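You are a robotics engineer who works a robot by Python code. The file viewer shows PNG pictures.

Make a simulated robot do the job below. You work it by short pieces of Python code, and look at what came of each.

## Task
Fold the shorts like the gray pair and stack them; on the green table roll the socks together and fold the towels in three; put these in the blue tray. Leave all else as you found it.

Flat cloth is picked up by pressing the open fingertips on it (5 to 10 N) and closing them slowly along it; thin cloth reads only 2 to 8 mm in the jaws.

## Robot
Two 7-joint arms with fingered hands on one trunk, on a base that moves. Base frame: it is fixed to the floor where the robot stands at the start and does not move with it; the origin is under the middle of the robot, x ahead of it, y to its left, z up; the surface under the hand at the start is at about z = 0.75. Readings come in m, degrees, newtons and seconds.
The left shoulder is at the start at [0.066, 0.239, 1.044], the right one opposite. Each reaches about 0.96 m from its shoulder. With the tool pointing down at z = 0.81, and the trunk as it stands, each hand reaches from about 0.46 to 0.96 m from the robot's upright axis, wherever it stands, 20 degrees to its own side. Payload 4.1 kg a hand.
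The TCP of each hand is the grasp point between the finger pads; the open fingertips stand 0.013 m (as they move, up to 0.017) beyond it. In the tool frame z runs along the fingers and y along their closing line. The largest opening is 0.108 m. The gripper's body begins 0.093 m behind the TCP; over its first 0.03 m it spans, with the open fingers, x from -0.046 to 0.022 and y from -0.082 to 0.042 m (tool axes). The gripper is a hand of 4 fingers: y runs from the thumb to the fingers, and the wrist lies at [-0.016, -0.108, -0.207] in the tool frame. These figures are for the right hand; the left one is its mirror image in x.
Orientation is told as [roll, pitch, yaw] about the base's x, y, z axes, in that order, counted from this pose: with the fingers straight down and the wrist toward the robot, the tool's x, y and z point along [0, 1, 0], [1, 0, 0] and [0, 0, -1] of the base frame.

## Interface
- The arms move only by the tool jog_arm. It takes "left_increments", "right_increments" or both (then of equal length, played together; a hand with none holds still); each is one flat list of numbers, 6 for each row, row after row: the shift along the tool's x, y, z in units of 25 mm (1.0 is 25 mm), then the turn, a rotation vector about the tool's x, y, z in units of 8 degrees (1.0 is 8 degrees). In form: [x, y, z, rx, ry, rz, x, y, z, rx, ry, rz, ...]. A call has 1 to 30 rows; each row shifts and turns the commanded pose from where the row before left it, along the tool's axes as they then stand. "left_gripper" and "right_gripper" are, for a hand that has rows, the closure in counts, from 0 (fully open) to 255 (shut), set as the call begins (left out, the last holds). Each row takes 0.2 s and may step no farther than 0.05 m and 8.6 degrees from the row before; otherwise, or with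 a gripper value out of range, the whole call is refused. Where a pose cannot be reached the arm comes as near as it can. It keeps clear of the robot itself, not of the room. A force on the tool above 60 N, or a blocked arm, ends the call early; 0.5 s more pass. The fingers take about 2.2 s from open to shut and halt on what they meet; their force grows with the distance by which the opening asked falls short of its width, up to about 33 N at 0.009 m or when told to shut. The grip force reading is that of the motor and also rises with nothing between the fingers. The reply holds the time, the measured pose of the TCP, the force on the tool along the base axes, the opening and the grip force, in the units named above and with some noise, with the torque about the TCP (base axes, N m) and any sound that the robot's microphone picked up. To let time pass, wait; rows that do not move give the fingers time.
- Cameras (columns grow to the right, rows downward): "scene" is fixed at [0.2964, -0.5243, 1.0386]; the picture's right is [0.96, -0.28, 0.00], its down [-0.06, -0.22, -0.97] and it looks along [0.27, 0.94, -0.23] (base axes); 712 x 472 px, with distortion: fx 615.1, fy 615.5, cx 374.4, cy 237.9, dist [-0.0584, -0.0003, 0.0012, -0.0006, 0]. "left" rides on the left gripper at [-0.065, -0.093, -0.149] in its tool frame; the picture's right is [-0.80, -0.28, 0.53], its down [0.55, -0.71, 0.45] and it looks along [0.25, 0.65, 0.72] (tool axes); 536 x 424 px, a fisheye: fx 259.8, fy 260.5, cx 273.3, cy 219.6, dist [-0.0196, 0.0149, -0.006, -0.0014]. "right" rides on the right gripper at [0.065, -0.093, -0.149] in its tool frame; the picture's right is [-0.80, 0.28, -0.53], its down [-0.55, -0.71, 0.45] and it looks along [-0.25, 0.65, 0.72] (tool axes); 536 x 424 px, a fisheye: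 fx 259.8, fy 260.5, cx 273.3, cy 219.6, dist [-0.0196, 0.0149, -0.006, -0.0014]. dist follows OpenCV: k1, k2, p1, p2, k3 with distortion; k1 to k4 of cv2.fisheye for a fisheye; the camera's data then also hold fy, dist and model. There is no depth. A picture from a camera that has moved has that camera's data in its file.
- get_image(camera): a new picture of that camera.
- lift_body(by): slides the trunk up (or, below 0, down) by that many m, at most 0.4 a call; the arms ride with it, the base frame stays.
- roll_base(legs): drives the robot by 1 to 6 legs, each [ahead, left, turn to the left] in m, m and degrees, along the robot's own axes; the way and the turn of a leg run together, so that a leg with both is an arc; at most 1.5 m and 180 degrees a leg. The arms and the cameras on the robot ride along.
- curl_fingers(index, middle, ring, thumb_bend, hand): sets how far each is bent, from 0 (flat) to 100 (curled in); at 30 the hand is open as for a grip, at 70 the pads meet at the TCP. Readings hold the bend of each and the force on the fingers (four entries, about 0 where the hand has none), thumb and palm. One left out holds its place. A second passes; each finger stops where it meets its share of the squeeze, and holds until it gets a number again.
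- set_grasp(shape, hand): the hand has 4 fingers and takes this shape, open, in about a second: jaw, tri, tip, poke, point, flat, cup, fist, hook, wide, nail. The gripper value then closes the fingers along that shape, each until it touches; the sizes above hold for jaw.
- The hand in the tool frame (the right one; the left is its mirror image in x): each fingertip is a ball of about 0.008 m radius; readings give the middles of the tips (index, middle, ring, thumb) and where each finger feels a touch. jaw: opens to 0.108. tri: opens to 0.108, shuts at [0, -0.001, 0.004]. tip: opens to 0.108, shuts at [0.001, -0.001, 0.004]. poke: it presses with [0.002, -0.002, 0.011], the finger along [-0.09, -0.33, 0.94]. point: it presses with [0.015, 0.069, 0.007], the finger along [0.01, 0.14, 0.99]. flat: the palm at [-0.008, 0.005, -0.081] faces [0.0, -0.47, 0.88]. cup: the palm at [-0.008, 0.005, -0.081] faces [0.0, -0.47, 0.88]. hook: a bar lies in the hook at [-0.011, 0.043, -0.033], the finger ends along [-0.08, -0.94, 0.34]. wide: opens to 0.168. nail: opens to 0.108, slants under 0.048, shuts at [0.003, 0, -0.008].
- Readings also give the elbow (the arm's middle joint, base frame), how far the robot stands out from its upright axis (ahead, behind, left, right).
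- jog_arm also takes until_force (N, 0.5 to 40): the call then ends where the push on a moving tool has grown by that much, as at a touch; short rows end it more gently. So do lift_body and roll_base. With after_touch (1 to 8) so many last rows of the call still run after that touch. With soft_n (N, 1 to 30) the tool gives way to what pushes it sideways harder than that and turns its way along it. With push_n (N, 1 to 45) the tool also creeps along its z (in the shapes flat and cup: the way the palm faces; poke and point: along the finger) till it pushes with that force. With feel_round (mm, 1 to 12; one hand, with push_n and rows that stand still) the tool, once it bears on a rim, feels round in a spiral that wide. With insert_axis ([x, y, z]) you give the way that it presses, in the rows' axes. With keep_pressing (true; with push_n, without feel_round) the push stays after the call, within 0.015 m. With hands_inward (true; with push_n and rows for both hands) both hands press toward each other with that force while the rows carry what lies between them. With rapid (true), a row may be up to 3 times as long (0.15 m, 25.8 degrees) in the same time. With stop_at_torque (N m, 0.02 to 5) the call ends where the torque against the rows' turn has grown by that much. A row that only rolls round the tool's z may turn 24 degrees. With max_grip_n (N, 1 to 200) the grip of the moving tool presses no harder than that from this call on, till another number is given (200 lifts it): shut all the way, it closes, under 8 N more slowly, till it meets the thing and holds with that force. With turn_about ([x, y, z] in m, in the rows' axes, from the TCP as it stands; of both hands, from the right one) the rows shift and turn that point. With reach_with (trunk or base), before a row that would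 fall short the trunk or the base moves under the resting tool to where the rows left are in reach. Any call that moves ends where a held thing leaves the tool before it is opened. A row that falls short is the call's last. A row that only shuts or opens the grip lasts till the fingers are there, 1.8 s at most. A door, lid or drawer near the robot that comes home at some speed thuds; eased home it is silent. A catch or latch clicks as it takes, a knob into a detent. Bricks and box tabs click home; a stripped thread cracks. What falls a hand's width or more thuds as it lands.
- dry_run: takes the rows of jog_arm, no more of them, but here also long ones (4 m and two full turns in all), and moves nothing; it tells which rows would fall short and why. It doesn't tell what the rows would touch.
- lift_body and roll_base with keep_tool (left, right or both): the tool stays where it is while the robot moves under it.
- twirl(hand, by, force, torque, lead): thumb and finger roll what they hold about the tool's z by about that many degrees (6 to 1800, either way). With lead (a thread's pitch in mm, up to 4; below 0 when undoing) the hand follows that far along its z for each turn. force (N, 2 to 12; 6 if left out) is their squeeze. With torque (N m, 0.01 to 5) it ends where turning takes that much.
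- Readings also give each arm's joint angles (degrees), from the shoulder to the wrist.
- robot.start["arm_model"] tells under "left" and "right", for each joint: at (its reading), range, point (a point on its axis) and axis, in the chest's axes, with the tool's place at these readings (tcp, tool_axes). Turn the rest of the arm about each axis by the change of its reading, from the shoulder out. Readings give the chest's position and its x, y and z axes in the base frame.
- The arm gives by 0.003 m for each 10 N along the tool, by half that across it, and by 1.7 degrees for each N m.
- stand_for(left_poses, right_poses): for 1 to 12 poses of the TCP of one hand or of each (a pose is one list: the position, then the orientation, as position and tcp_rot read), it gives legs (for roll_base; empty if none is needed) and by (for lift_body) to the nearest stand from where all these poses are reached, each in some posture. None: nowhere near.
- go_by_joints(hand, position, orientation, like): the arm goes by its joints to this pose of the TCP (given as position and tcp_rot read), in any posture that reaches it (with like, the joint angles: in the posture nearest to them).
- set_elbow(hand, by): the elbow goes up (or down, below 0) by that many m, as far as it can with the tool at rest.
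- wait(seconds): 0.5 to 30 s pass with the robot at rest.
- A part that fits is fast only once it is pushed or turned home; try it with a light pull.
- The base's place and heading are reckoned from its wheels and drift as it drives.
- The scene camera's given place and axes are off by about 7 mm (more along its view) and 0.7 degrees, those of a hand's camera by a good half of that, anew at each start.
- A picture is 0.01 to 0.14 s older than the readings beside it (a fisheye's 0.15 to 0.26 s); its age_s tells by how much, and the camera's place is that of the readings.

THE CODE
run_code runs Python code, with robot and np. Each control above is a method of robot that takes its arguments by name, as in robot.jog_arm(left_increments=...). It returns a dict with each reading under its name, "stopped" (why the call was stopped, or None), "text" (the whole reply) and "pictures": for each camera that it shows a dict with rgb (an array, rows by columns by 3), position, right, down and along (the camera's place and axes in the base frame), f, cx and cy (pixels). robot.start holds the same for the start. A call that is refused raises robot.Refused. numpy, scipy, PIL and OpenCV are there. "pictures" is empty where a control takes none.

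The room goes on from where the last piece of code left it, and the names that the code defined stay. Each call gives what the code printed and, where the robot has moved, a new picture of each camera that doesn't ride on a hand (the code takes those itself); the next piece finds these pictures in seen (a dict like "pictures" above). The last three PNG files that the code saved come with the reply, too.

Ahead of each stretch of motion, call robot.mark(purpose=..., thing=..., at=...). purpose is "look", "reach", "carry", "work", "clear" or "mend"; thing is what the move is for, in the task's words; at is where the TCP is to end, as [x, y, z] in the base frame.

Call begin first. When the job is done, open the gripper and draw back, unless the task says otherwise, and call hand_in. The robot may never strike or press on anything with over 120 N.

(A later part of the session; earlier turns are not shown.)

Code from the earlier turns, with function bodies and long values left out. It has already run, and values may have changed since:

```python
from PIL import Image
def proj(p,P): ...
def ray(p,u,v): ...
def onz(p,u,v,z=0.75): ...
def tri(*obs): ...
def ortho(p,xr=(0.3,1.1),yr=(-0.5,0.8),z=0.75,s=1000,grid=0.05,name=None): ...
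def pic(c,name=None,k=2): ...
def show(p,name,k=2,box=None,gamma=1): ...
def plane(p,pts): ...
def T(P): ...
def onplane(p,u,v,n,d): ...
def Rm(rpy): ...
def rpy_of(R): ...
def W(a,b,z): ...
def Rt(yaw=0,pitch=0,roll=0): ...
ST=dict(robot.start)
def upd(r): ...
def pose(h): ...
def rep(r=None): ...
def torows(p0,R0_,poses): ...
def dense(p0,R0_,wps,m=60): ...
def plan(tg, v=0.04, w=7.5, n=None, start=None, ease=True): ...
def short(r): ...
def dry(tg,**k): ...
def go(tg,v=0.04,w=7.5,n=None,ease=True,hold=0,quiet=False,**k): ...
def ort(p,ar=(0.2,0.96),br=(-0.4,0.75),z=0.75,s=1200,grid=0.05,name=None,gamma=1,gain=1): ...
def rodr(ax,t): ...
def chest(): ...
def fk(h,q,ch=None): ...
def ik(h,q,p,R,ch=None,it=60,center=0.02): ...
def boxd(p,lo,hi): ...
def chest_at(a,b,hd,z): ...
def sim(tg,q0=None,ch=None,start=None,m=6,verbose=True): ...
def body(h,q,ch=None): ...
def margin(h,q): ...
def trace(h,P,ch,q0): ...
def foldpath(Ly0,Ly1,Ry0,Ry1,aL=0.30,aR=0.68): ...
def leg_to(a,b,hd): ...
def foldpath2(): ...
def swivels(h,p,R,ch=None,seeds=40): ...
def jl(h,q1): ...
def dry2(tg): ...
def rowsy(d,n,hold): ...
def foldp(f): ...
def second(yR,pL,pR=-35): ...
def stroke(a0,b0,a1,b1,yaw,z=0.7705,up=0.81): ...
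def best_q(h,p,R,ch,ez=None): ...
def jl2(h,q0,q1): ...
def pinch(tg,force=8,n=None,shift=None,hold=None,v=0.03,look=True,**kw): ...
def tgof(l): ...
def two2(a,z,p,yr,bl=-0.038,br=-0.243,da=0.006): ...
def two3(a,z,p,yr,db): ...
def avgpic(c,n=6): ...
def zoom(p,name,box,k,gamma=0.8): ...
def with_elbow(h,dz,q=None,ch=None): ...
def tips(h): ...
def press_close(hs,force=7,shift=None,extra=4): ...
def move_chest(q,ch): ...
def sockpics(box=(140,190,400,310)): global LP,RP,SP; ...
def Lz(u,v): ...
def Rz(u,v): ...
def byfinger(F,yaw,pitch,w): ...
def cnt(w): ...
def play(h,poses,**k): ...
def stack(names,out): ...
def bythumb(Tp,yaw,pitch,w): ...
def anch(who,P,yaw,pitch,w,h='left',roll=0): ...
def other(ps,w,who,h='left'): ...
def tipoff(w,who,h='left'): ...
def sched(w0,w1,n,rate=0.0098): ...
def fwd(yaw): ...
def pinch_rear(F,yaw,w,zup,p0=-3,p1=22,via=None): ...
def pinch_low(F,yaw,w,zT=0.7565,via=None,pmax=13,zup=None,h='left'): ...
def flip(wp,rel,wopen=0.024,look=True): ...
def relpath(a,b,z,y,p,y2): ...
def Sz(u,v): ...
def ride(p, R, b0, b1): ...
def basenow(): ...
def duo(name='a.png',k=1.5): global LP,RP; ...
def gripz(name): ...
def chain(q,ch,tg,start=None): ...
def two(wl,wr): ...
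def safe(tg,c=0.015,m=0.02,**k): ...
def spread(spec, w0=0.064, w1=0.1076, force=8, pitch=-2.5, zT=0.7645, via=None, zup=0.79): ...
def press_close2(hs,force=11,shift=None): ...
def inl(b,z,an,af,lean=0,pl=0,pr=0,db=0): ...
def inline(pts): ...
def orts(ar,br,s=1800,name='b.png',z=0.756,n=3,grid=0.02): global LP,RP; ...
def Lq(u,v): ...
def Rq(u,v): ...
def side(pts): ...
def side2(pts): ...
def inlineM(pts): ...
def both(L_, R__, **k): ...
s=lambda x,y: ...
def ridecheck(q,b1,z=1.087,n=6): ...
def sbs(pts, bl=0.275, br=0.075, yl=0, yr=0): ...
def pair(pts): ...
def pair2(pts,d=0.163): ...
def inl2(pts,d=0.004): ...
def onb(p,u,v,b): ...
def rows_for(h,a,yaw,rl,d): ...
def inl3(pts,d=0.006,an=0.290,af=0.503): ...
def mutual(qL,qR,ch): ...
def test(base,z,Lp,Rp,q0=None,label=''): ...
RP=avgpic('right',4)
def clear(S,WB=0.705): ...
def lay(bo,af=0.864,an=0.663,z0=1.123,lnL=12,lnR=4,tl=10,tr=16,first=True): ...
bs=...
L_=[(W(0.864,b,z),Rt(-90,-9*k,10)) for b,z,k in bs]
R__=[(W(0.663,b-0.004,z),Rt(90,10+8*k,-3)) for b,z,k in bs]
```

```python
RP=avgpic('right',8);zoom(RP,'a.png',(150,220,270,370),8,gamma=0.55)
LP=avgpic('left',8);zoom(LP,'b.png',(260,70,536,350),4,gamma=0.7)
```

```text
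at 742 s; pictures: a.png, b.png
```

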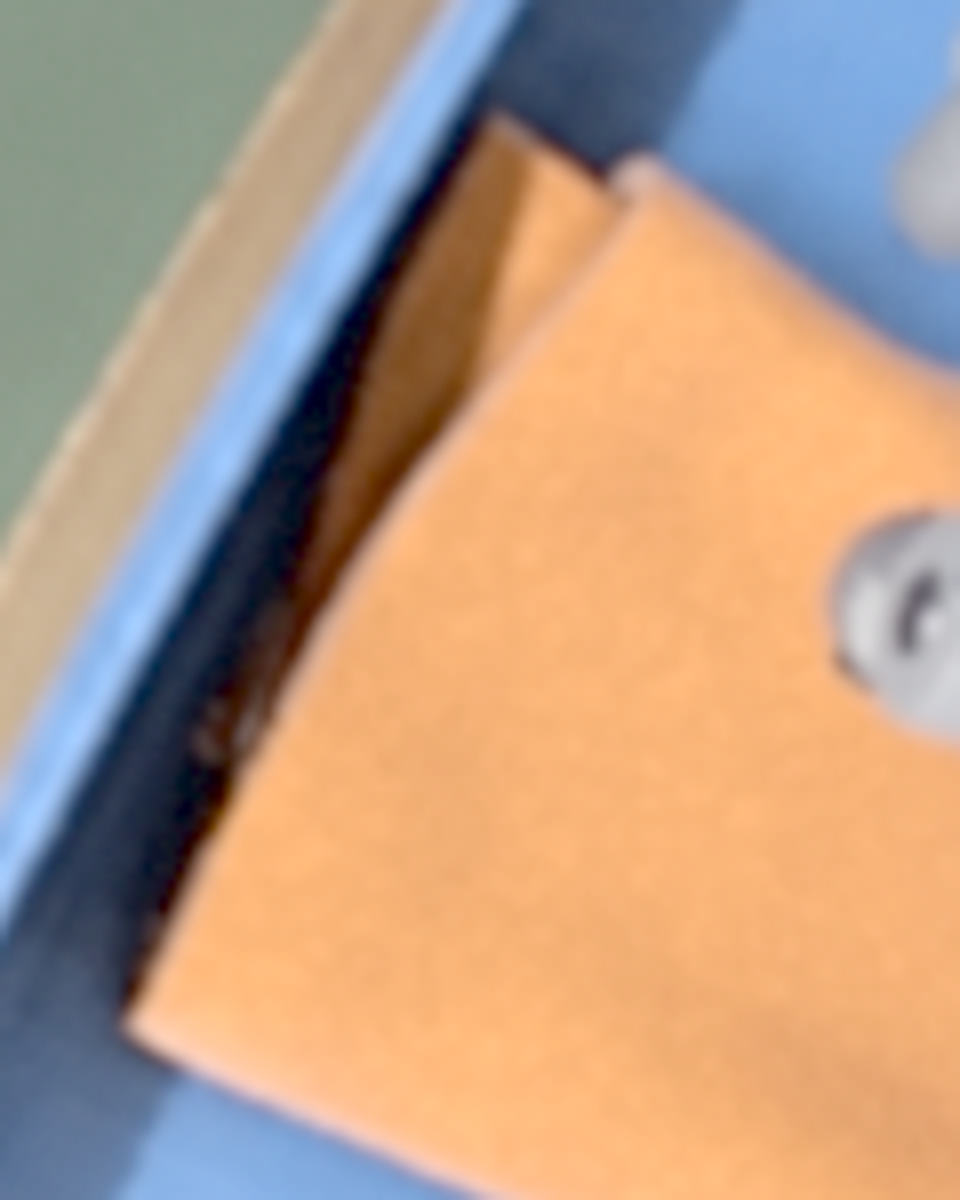

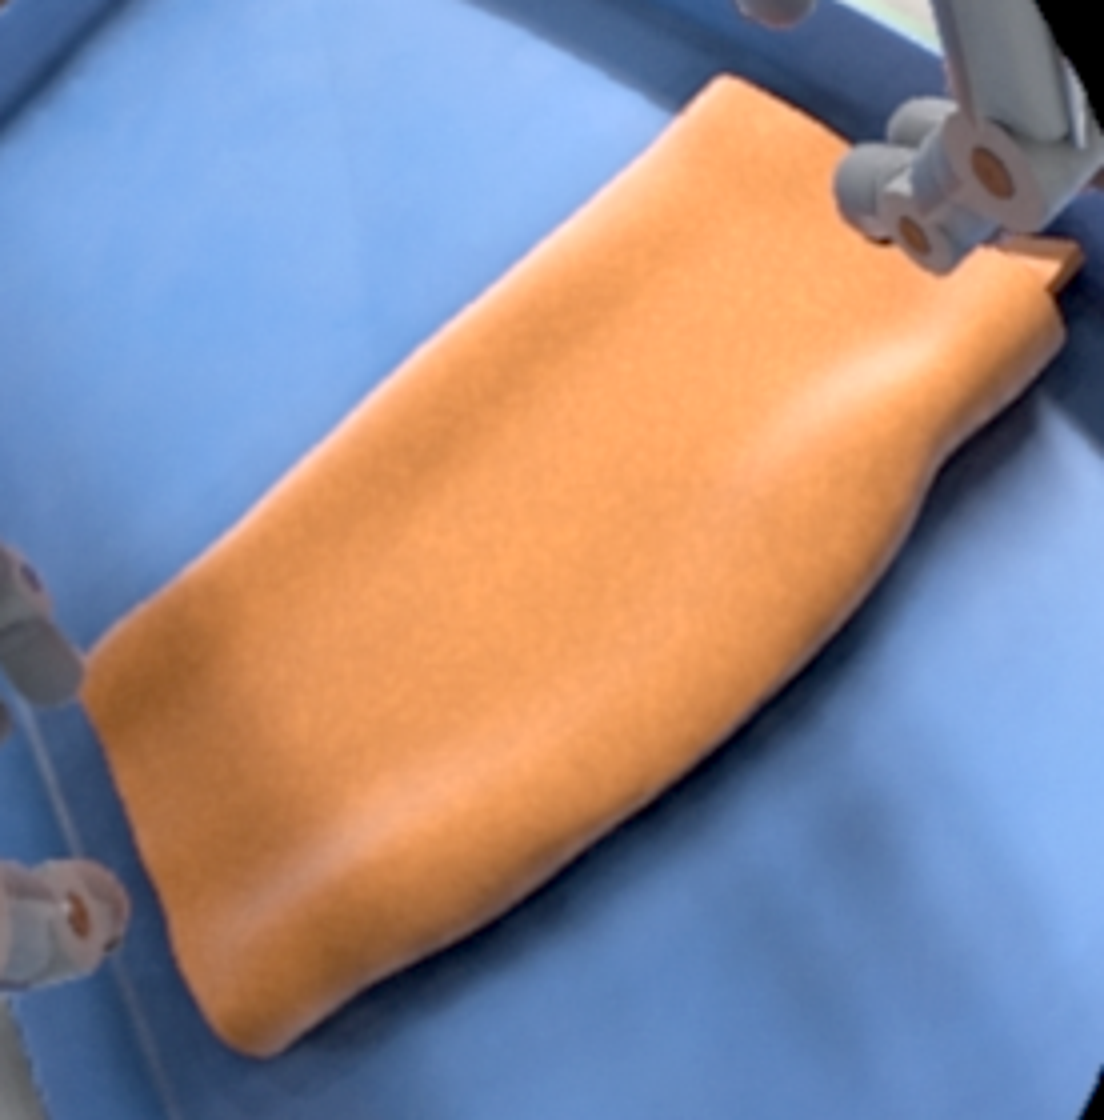

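```python
def qnow(): return {h:np.array(ST[h+'_joint angles']) for h in ('left','right')}
w=0.056
robot.mark(purpose='reach',thing='white towel',at=W(0.40,-0.03,0.77).tolist())
b1=(-0.19,-0.08,0)
if ridecheck(qnow(),b1,z=ST['chest position'][2],n=12)>0.015:
    r=robot.roll_base(legs=[leg_to(*b1)]);upd(r);print(r['stopped'],basenow())
    tg={'left':[(W(0.495,-0.02,1.195),Rt(-90,-3,6))],'right':[(W(0.295,-0.02,1.195),Rt(90,2,-3))]}
    if not r['stopped'] and safe(tg):
        go(tg,v=0.035,quiet=True,left_gripper=cnt(w),right_gripper=cnt(w-0.001))
        zc=ST['chest position'][2]
        m=min(clear(body(h,qnow()[h],chest_at(*basenow(),z)))[0] for h in ('left','right') for z in np.linspace(zc,1.087,12));print('lowering clearance',m)
        if m>0.025:
            r=robot.lift_body(by=1.087-zc);upd(r)
rep();duo('a.png'); orts((0.22,0.60),(-0.22,0.12),s=1900,z=0.762)
```

```text
ride (0.03, 'elbow-lwall') {'left': [0.572, 0.239, 1.232], 'right': [0.371, 0.236, 1.232]}
None (np.float64(-0.19044635168053484), np.float64(-0.07440838078855133), 0.20000000000000107)
err {'left': np.float64(0.0), 'right': np.float64(0.0)} clear {'left': (0.053, 'fing-rimF', 0.0), 'right': (0.208, 'fing-rimF', 0.0)} mutual (np.float64(0.045), 'fore/palm', 0.0)
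lowering clearance 0.057
t 752.8 stopped None
  left T [ 0.4913 -0.0205  0.8606] rpy [  6.2  -3.  -90. ] F [-0.4, 0.8, 0.2] w 0.0542 ff 0.0 elb [0.23 0.33 1.  ] q [63.7, 40.1, -47.6, 93.5, 90.7, -68.7, -34.6]
  right T [ 0.2926 -0.0212  0.8605] rpy [-3.2  1.8 90. ] F [0.0, -0.6, 1.6] w 0.0526 ff 0.2 elb [ 0.25 -0.44  1.19] q [97.1, 45.6, -97.8, 127.5, 74.1, -32.1, 18.8]
  base [-0.176, -0.1038, 9.4] chest [-0.173, -0.103, 1.0875]
at 753 s; pictures: scene, a.png, b.png
```

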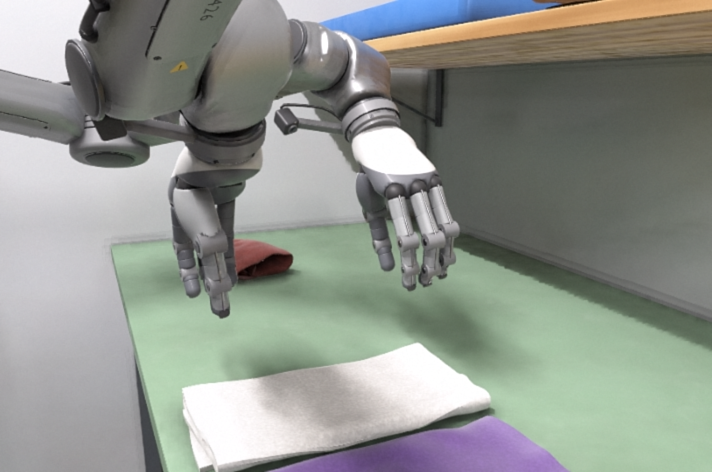

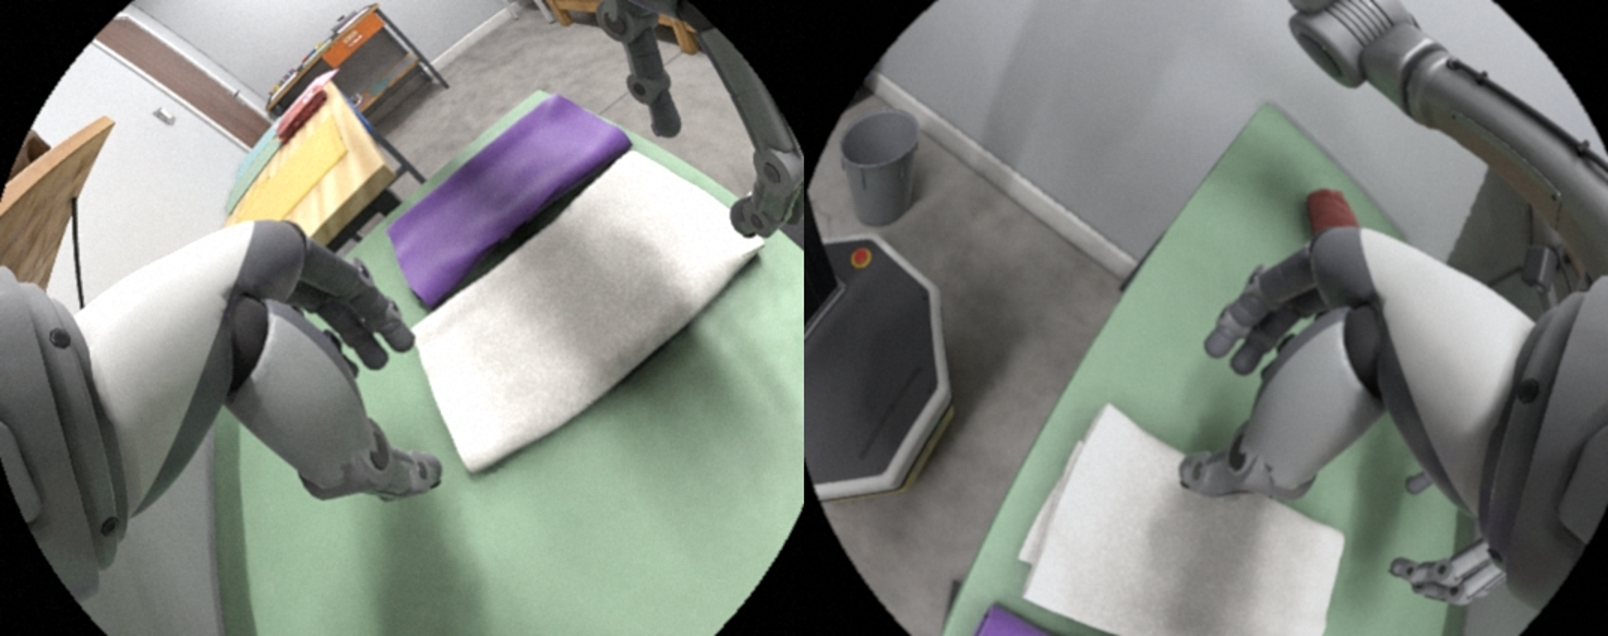

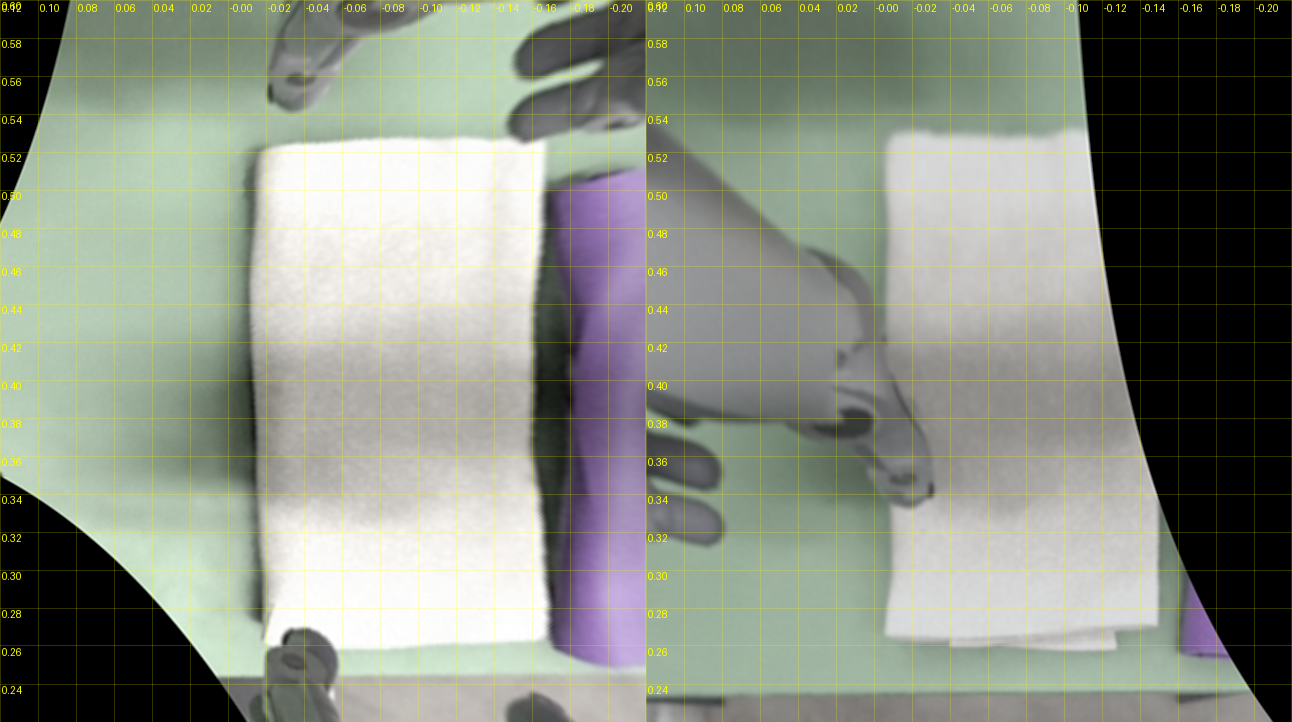

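```python
def pick(af,bf,an,bn,w,thing,sh=0.010,gap=0.012):
    PL,RL=anch('T',(af,bf+gap,0.7615),-90,-0.8-0.005/(w+0.016)*57.3,w,'left');PR,RR=anch('F',(an,bn+gap,0.7615),90,-0.8+0.005/(w+0.016)*57.3,w,'right')
    up=np.array([0,0,1.])
    tg={'left':[(PL+0.035*up,RL),(PL+0.002*up,RL)],'right':[(PR+0.035*up,RR),(PR+0.002*up,RR)]}
    if not safe(tg): return
    robot.mark(purpose='reach',thing=thing,at=((PL+PR)/2).tolist())
    go(tg,v=0.018,quiet=True,left_gripper=cnt(w+0.001),right_gripper=cnt(w+0.001))
    print(np.round(tips('left'),3).tolist(),np.round(tips('right'),3).tolist())
    press_close2(['left','right'],12,shift={'left':-sh,'right':sh})
    bl=T(pose('left')[0]);br=T(pose('right')[0]);print(bl,br)
    robot.mark(purpose='carry',thing=thing,at=W((af+an)/2,bl[1]-0.02,0.825).tolist())
    go({'left':[(W(af,bl[1]-0.003,0.79),Rt(-90,-2)),(W(af,bl[1]-0.014,0.825),Rt(-90,0,2))],'right':[(W(an,br[1]-0.003,0.79),Rt(90,1)),(W(an,br[1]-0.014,0.825),Rt(90,0,-2))]},v=0.014)
pick(0.492,-0.013,0.293,-0.015,0.059,'white towel')
duo('a.png');gripz('b.png');SP=avgpic('scene',4); zoom(SP,'c.png',(150,250,510,472),4,gamma=1.5)
```

```text
err {'left': np.float64(0.0), 'right': np.float64(0.0)} clear {'left': (0.062, 'wrist-shelf', 0.0), 'right': (0.067, 'palm-table', 2.0)} mutual (np.float64(0.084), 'cam/palm', 0.0)
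[[0.479, -0.076, 0.767], [0.498, -0.077, 0.768], [0.516, -0.076, 0.771], [0.492, -0.001, 0.763]] [[0.283, -0.003, 0.763], [0.302, -0.003, 0.763], [0.32, -0.003, 0.768], [0.296, -0.079, 0.769]]
pressed {'left': ([0.7649, 0.7662, 0.7697, 0.76], [-0.2, 0.5, 9.3]), 'right': ([0.7595, 0.7594, 0.7643, 0.7659], [0.8, -1.4, 9.1])} None
closed {'left': ([[0.479, -0.0657, 0.765], [0.4976, -0.0661, 0.7664], [0.5166, -0.0596, 0.769], [0.4838, -0.0385, 0.7665]], [-0.5, -2.3, 14.4], 0.023), 'right': ([[0.2862, -0.0379, 0.7657], [0.3032, -0.0352, 0.7643], [0.3199, -0.0313, 0.7666], [0.2939, -0.0578, 0.766]], [1.0, -5.0, 15.1], 0.0004)}
[ 0.4882178  -0.03166416  0.766     ] [ 0.29234933 -0.03134436  0.7661    ]
t 761.8 stopped None
  left T [ 0.4925 -0.0449  0.8173] rpy [  1.5   1.3 -90.1] F [-2.5, -0.5, -1.0] w 0.0203 ff 33.1 elb [0.24 0.29 0.99] q [64.7, 33.8, -50.8, 86.2, 88.9, -71.5, -34.5]
  right T [ 0.2935 -0.0454  0.8185] rpy [-1.5 -0.7 89.9] F [0.4, -1.4, -0.9] w 0.0 ff 33.1 elb [ 0.24 -0.47  1.15] q [89.6, 48.2, -98.6, 127.4, 69.8, -29.4, 15.7]
  base [-0.176, -0.1038, 9.4] chest [-0.1727, -0.1033, 1.0875]
at 762 s; pictures: scene, a.png, b.png, c.png
```

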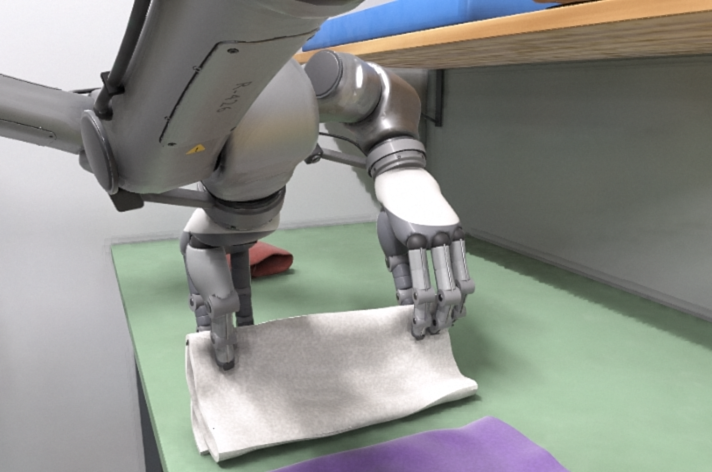

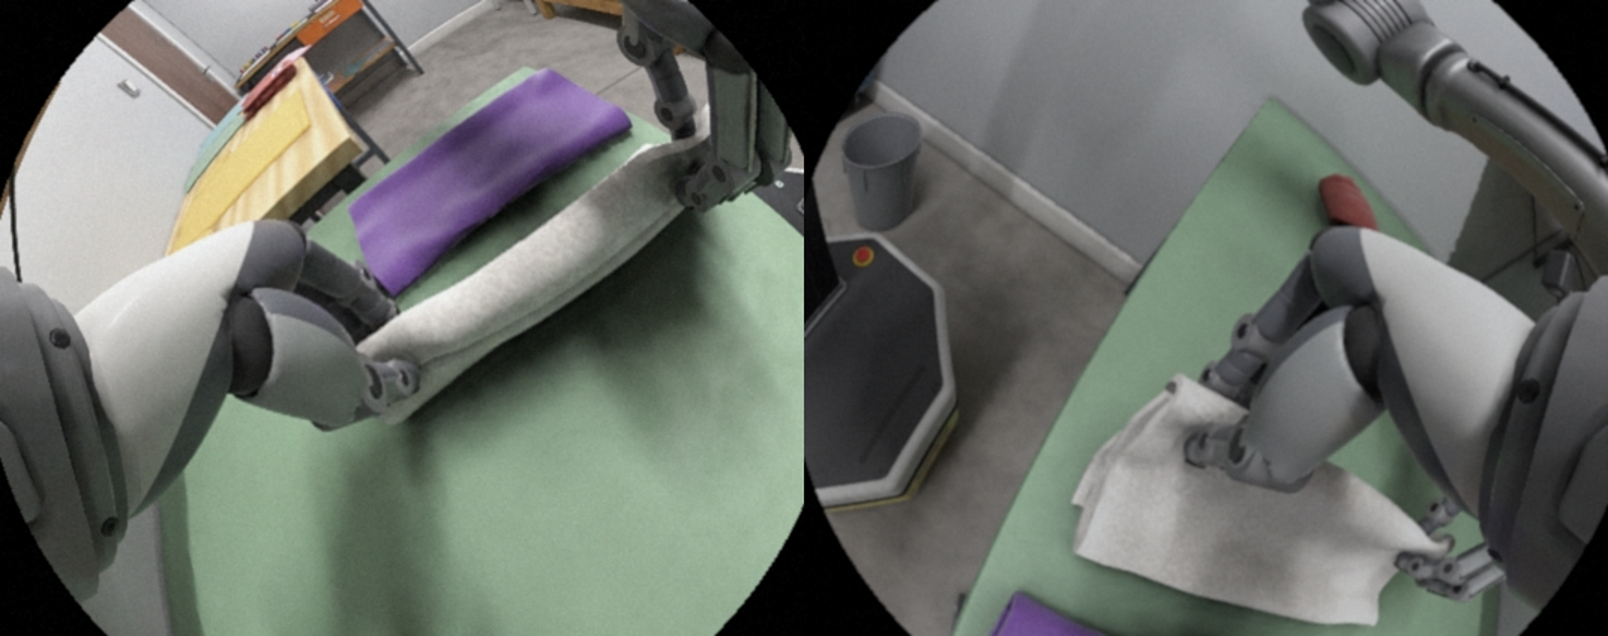

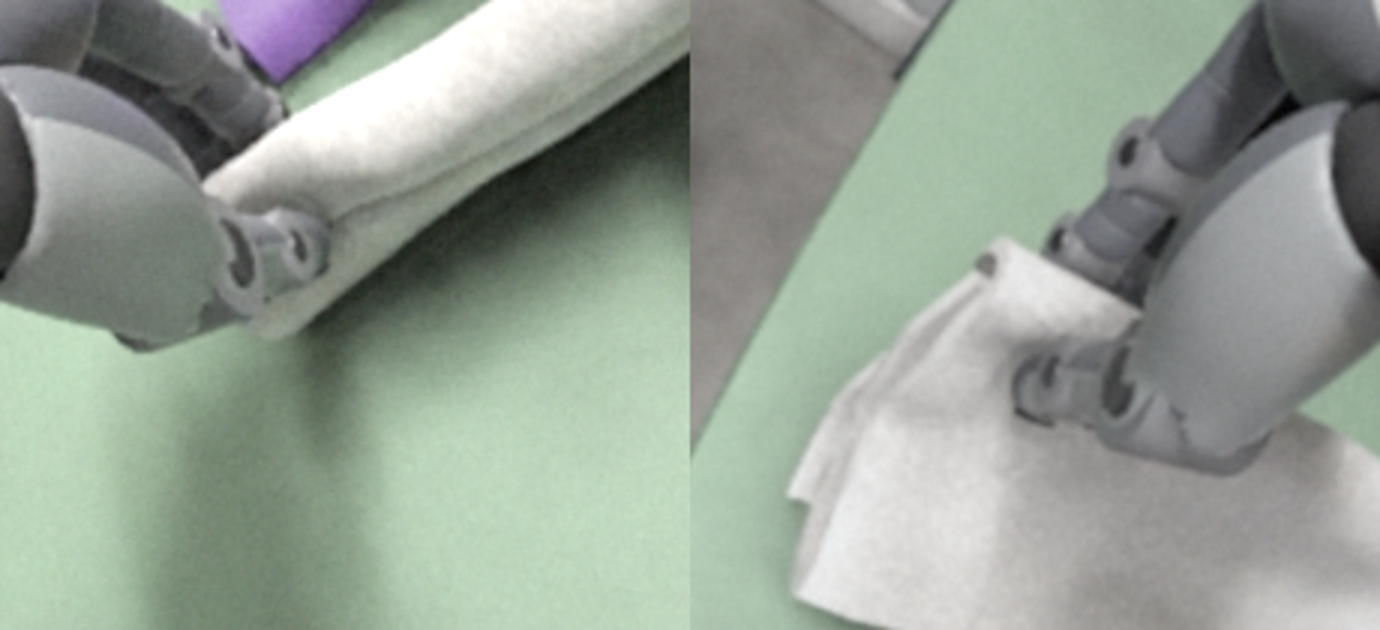

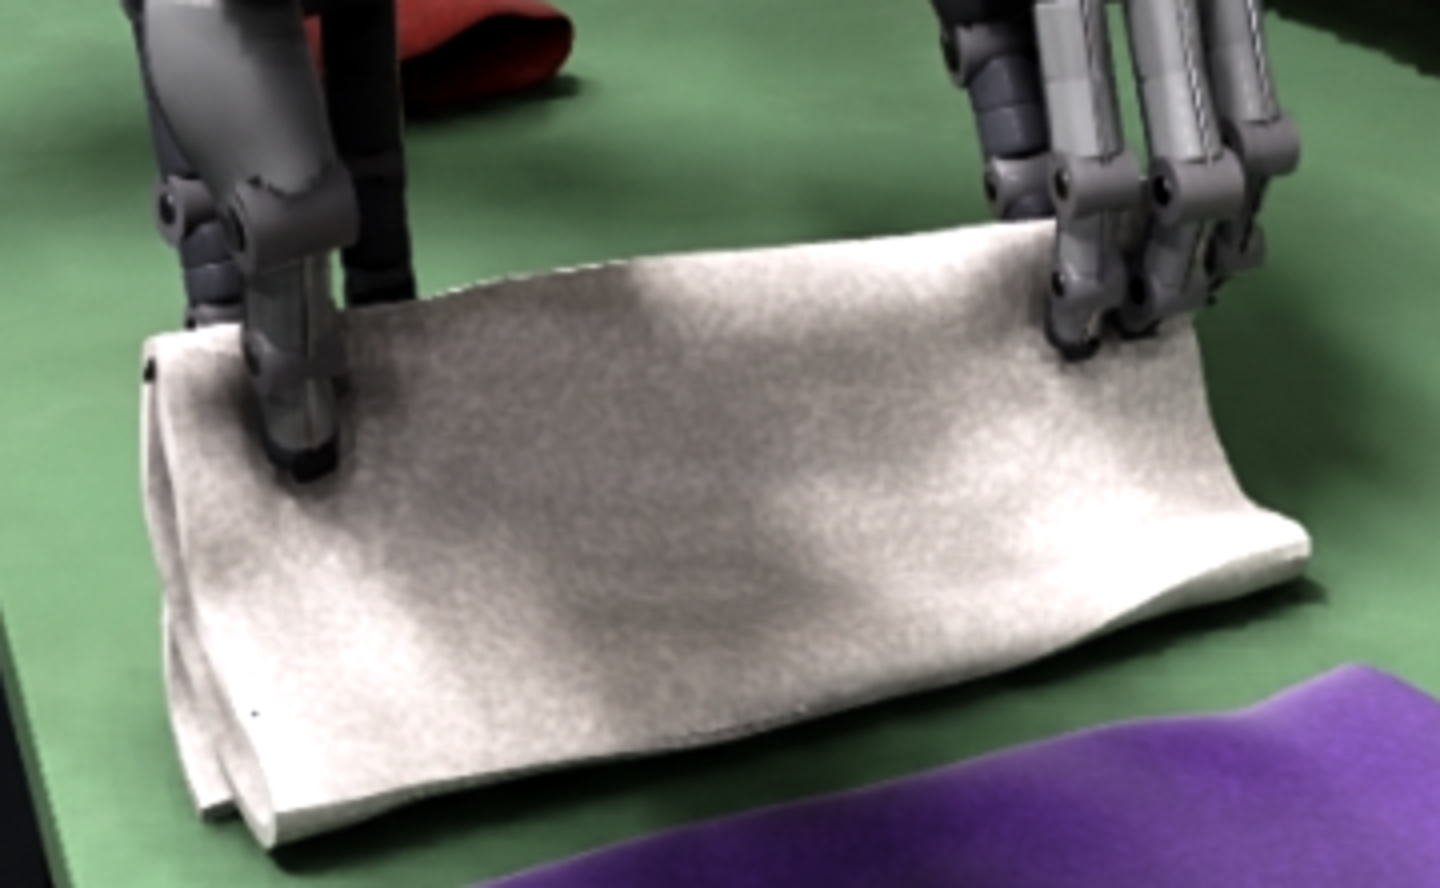

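```python
tg={'left':[(W(0.491,-0.055,0.87),Rt(-90,0,7)),(W(0.490,-0.04,0.94),Rt(-90,0,12))],'right':[(W(0.292,-0.055,0.87),Rt(90,0,-4)),(W(0.291,-0.04,0.94),Rt(90,0,-6))]}
if safe(tg):
    go(tg,v=0.022)
    duo('a.png');gripz('b.png');SP=avgpic('scene',4); zoom(SP,'c.png',(140,160,500,400),4,gamma=1.5)
```

```text
err {'left': np.float64(0.0), 'right': np.float64(0.0)} clear {'left': (0.057, 'wrist-shelf', 0.5), 'right': (0.121, 'palm-table', 0.0)} mutual (np.float64(0.073), 'cam/palm', 2.0)
t 763.9 stopped None
  left T [ 0.4893 -0.0399  0.9402] rpy [ 11.9  -0.1 -90.1] F [-3.2, -0.3, -1.9] w 0.0199 ff 32.6 elb [0.24 0.32 1.04] q [70.3, 40.7, -46.6, 98.4, 87.5, -72.0, -27.6]
  right T [ 0.2907 -0.0401  0.9398] rpy [-5.9  0.2 90. ] F [1.7, -0.9, -1.3] w 0.0 ff 33.1 elb [ 0.22 -0.47  1.25] q [104.0, 53.1, -93.0, 131.9, 85.1, -33.8, 13.7]
  base [-0.176, -0.1038, 9.4] chest [-0.1729, -0.1033, 1.0867]
at 766 s; pictures: scene, a.png, b.png, c.png
```

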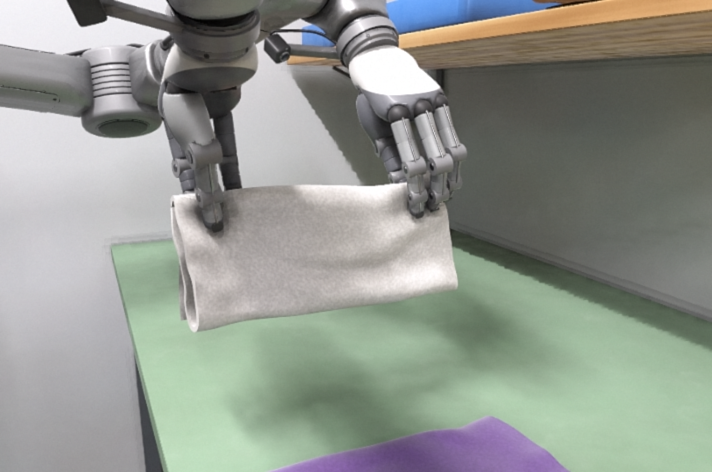

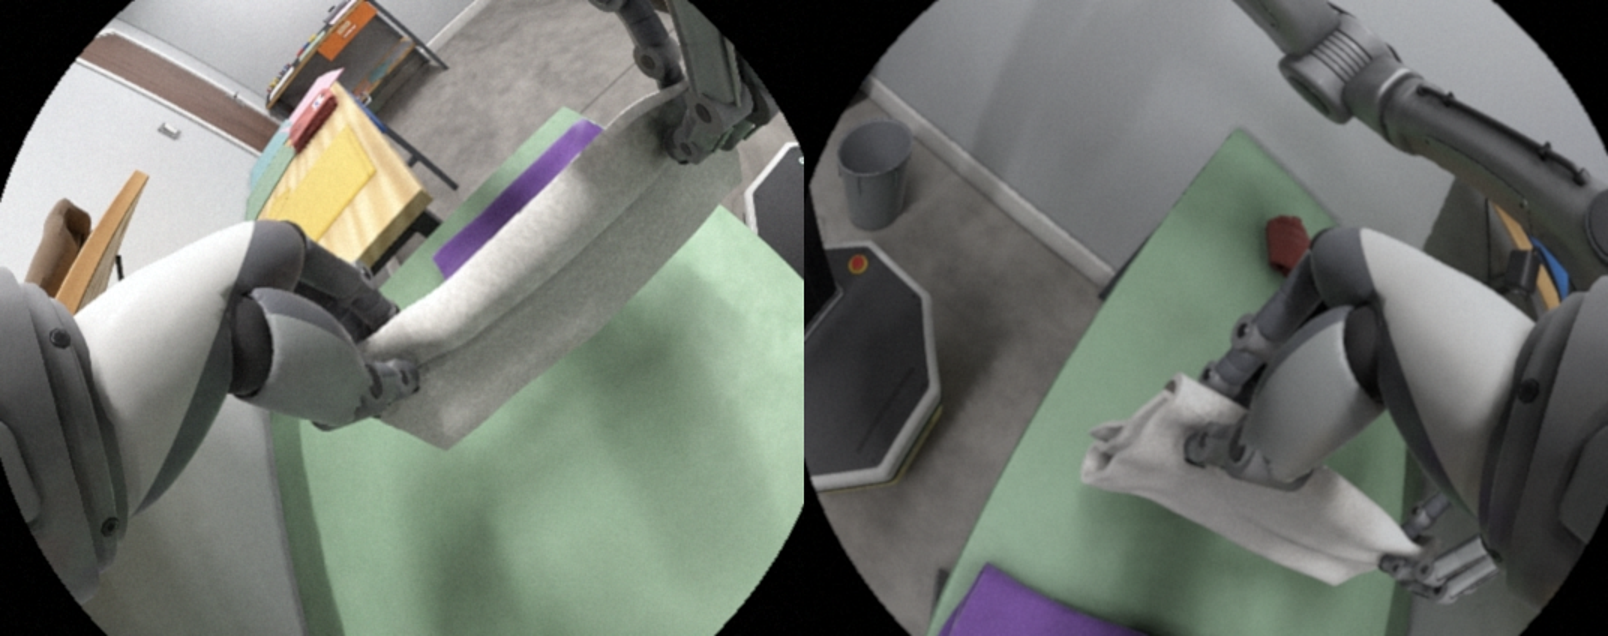

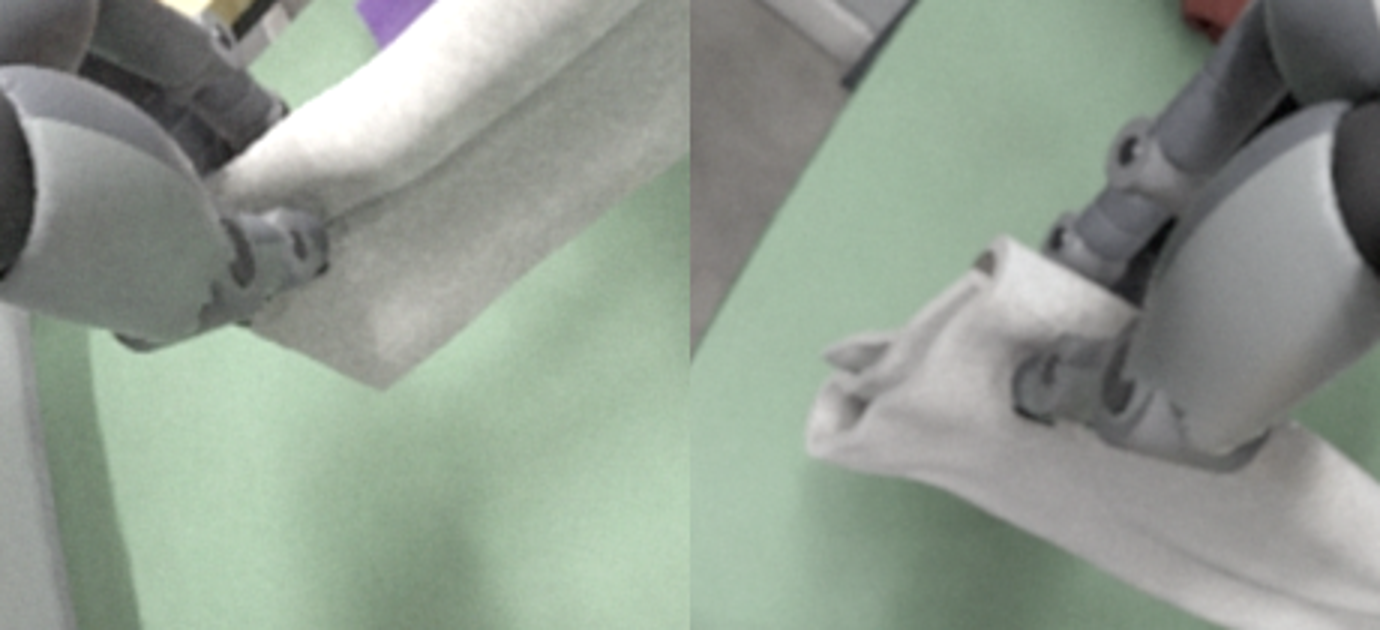

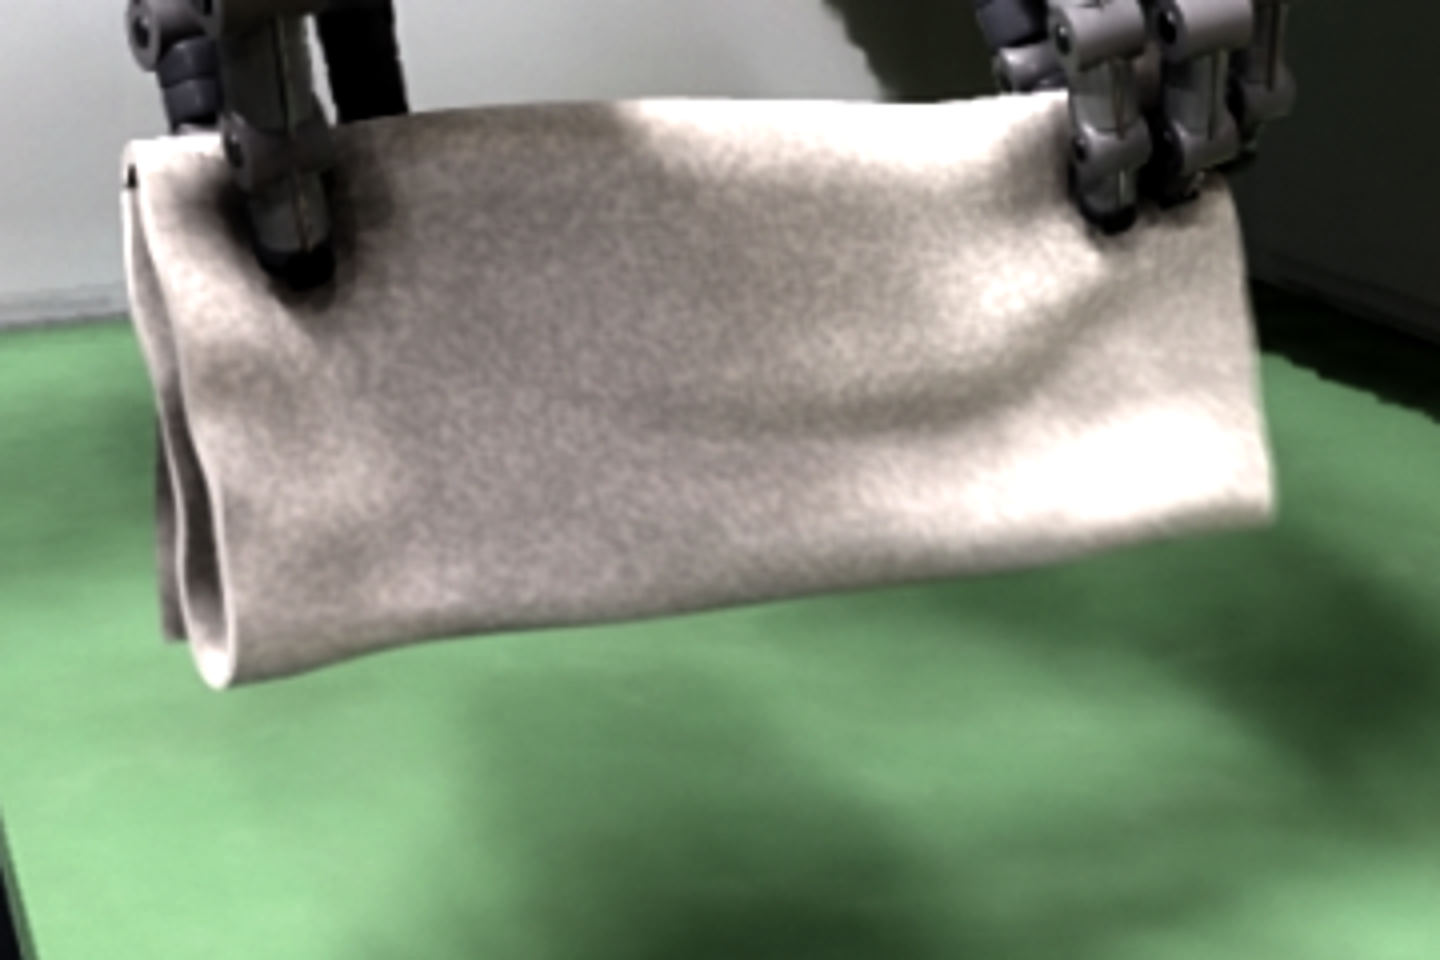

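```python
def carry_up(thing,base,bT,sp):
    robot.mark(purpose='carry',thing=thing,at=W(0.76,bT+0.11,1.145).tolist())
    r=robot.lift_body(by=1.422-ST['chest position'][2]);upd(r)
    if r['stopped']: print(r['stopped']);return
    b0=basenow();bl=T(pose('left')[0]);brel=bT-base[1]+b0[1];af=0.855-base[0]+b0[0]
    ext={'left':[(W(bl[0]+0.02,bl[1]*0.7+brel*0.3,1.30),Rt(-90,0,12)),(W(af,brel,1.31),Rt(-90,0,13))],'right':[(W(bl[0]+0.02-sp,bl[1]*0.7+brel*0.3,1.30),Rt(90,0,-6)),(W(af-sp,brel,1.31),Rt(90,0,-5))]}
    if safe(ext):
        go(ext,v=0.028,quiet=True)
        if ridecheck(qnow(),base,z=ST['chest position'][2])>0.025:
            r=robot.roll_base(legs=[leg_to(*base)]);upd(r)
    rep();print(basenow())
for nm,s_,r_ in [('near',(195,332),(1086,478)),('far',(458,289),(1337,585))]:
    X,e=tri((SP,)+s_,(RP,(r_[0]-804)/1.5,r_[1]/1.5));print(nm,np.round(T(X),3),e)
carry_up('white towel',(0.09,0.04,0),0.215,0.198)
duo('a.png')
LP=avgpic('left',3);RP=avgpic('right',3)
I1=ort(LP,(0.56,0.98),(0.0,0.60),z=1.17,s=1700,grid=0.02,gamma=0.7);I2=ort(RP,(0.56,0.98),(0.0,0.60),z=1.133,s=1700,grid=0.02,gamma=0.7)
Image.fromarray(np.vstack([np.array(I1),np.array(I2)])).save('b.png')
```

```text
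near [ 0.276 -0.078  0.85 ] [array([-0.5,  0.2]), array([0.4, 0.2])]
far [ 0.532 -0.077  0.853] [array([ 1.1, -1.7]), array([-1.4, -0.3])]
err {'left': np.float64(0.0), 'right': np.float64(0.0)} clear {'left': (0.138, 'fing-rimR', 2.0), 'right': (0.25, 'fing-rimF', 2.0)} mutual (np.float64(0.069), 'cam/palm', 2.0)
ride (0.057, 'wrist-bwall') {'left': [0.846, 0.212, 1.319], 'right': [0.648, 0.212, 1.316]}
t 776.7 stopped None
  left T [0.8452 0.2145 1.3112] rpy [ 13.3   0.1 -90.1] F [-1.5, -1.9, -1.1] w 0.0199 ff 33.2 elb [0.51 0.46 1.41] q [73.1, 46.0, -40.5, 77.3, 97.3, -80.1, -51.2]
  right T [0.6478 0.2144 1.3107] rpy [-5.4  0.1 90. ] F [0.3, -1.7, -0.9] w 0.0 ff 33.2 elb [ 0.53 -0.22  1.58] q [107.3, 31.3, -86.1, 101.0, 103.3, -40.3, -0.8]
  base [0.0726, 0.0508, 8.8] chest [0.0793, 0.0546, 1.4231]
(np.float64(0.07978805717904414), np.float64(0.038539148039280574), -0.3999999999999986)
at 779 s; pictures: scene, a.png, b.png
```

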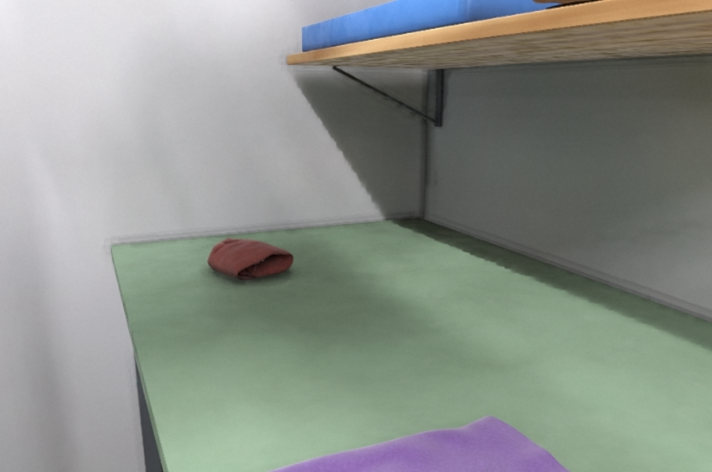

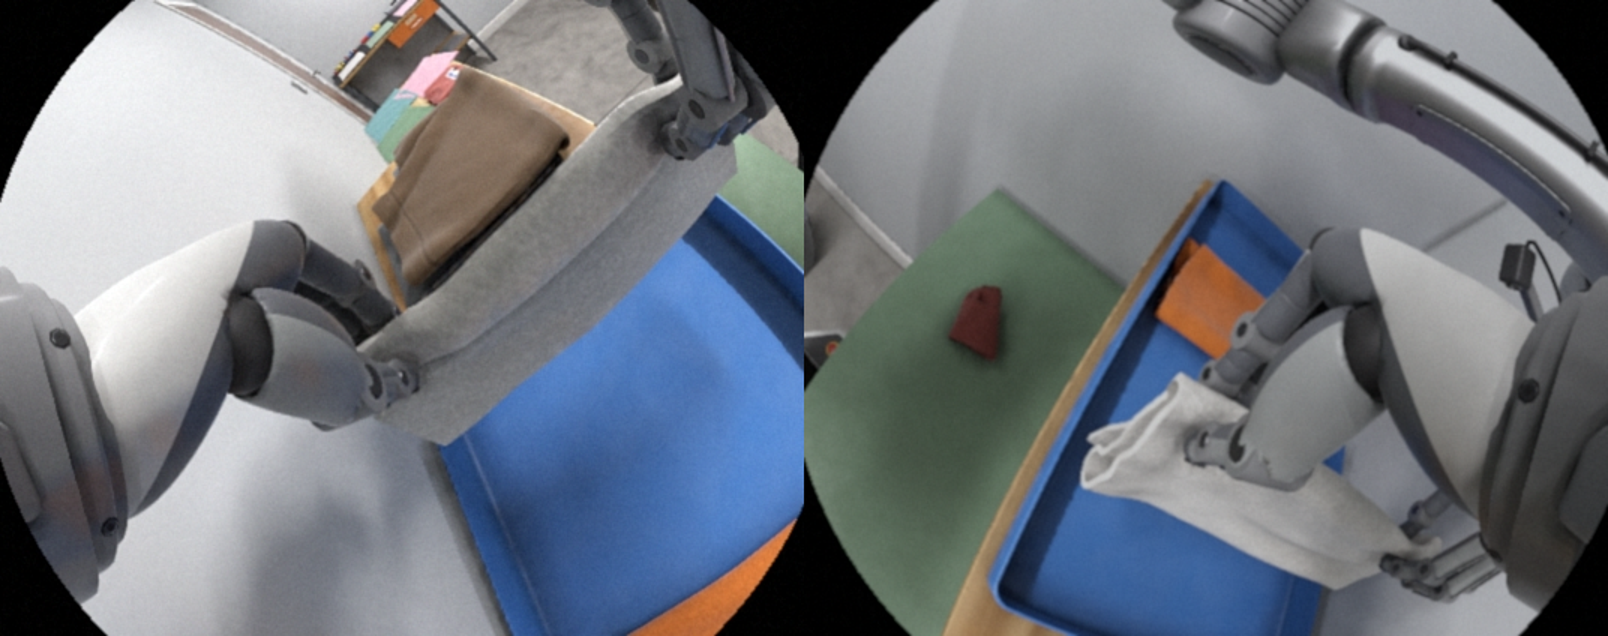

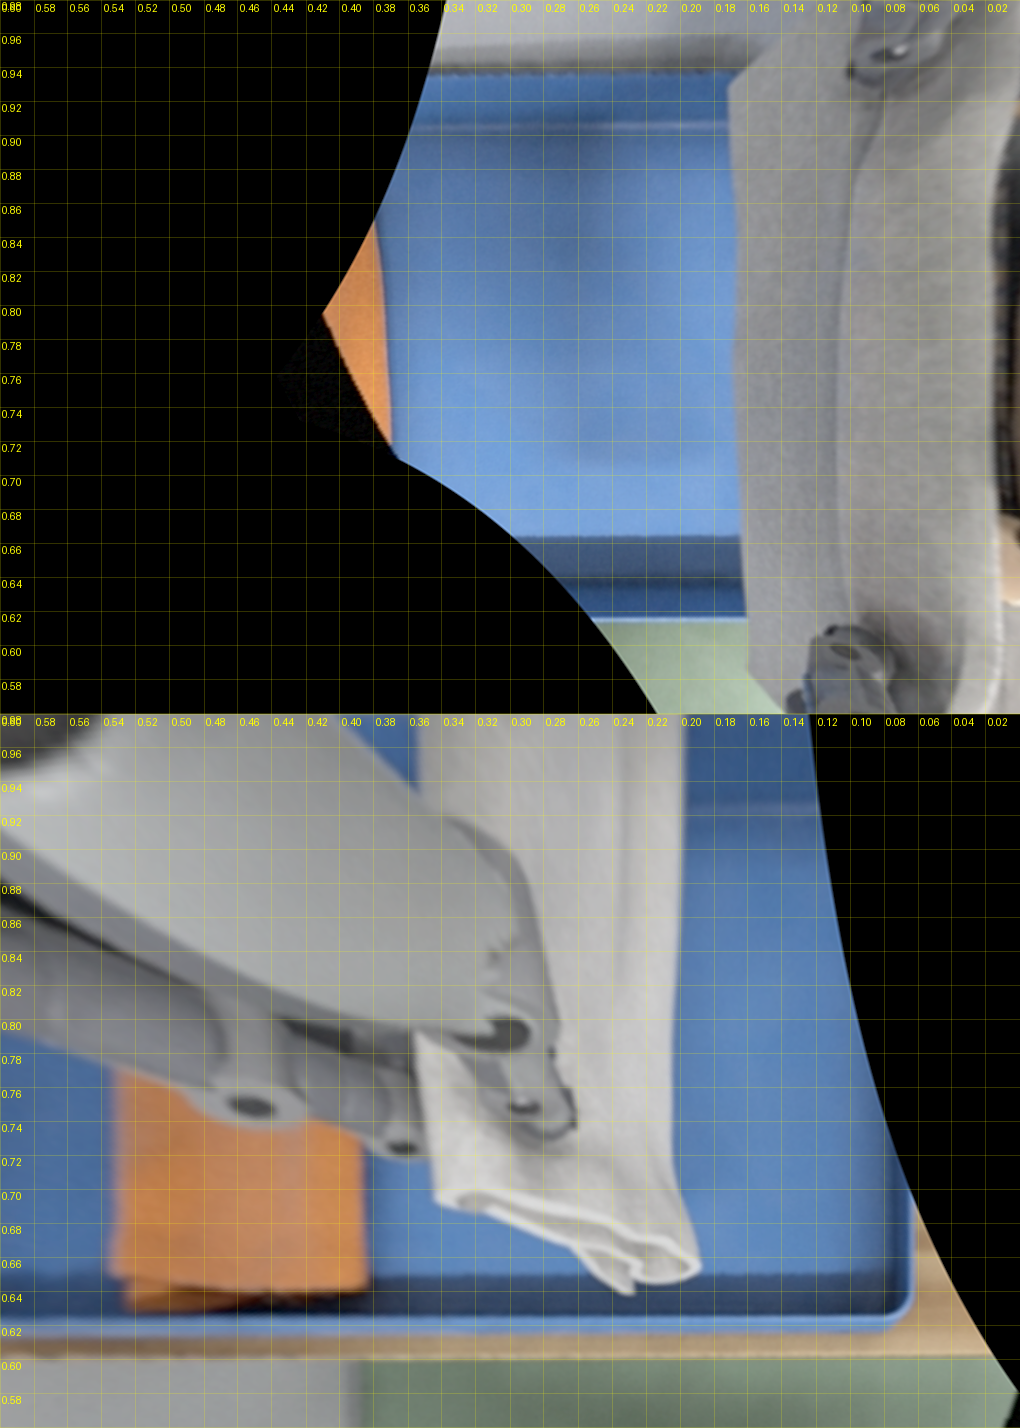

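```python
def lay2(bo,af,an,z0=1.123,h=0.09):
    P=[(bo+0.018,z0+h+0.045,0),(bo+0.030,z0+h+0.002,0),(bo+0.057,z0+h-0.011,0.2),(bo+0.080,z0+0.063,0.5),(bo+0.097,z0+0.043,0.8),(bo+0.110,z0+0.027,1),(bo+0.122,z0+0.020,1)]
    return {'left':[(W(af,b+0.003*k,z),Rt(-90,-14*k,12-2*k)) for b,z,k in P],'right':[(W(an,b,z),Rt(90,17*k,-4+k)) for b,z,k in P]}
tg=lay2(0.202,0.864,0.666)
if safe(tg):
    go(tg,v=0.018)
    duo('a.png'); orts((0.58,0.96),(0.10,0.47),s=1900,z=1.133)
```

```text
err {'left': np.float64(0.0), 'right': np.float64(0.0)} clear {'left': (0.028, 'wrist-bwall', 5.3), 'right': (0.034, 'fing-rimF', 4.8)} mutual (np.float64(0.056), 'fore/palm', 7.0)
t 784.4 stopped None
  left T [0.8642 0.3269 1.1435] rpy [ 10.  -14.  -89.9] F [-2.7, 0.0, 0.7] w 0.0199 ff 33.6 elb [0.49 0.45 1.34] q [61.7, 41.3, -31.3, 47.4, 105.9, -82.0, -84.6]
  right T [0.6653 0.3238 1.1429] rpy [-2.9 16.8 90.1] F [2.6, -1.2, 1.3] w 0.0 ff 33.0 elb [ 0.51 -0.02  1.45] q [98.9, -2.8, -88.3, 60.2, 101.9, -55.5, -11.7]
  base [0.0725, 0.0508, 8.8] chest [0.0783, 0.0556, 1.4223]
at 785 s; pictures: scene, a.png, b.png
```

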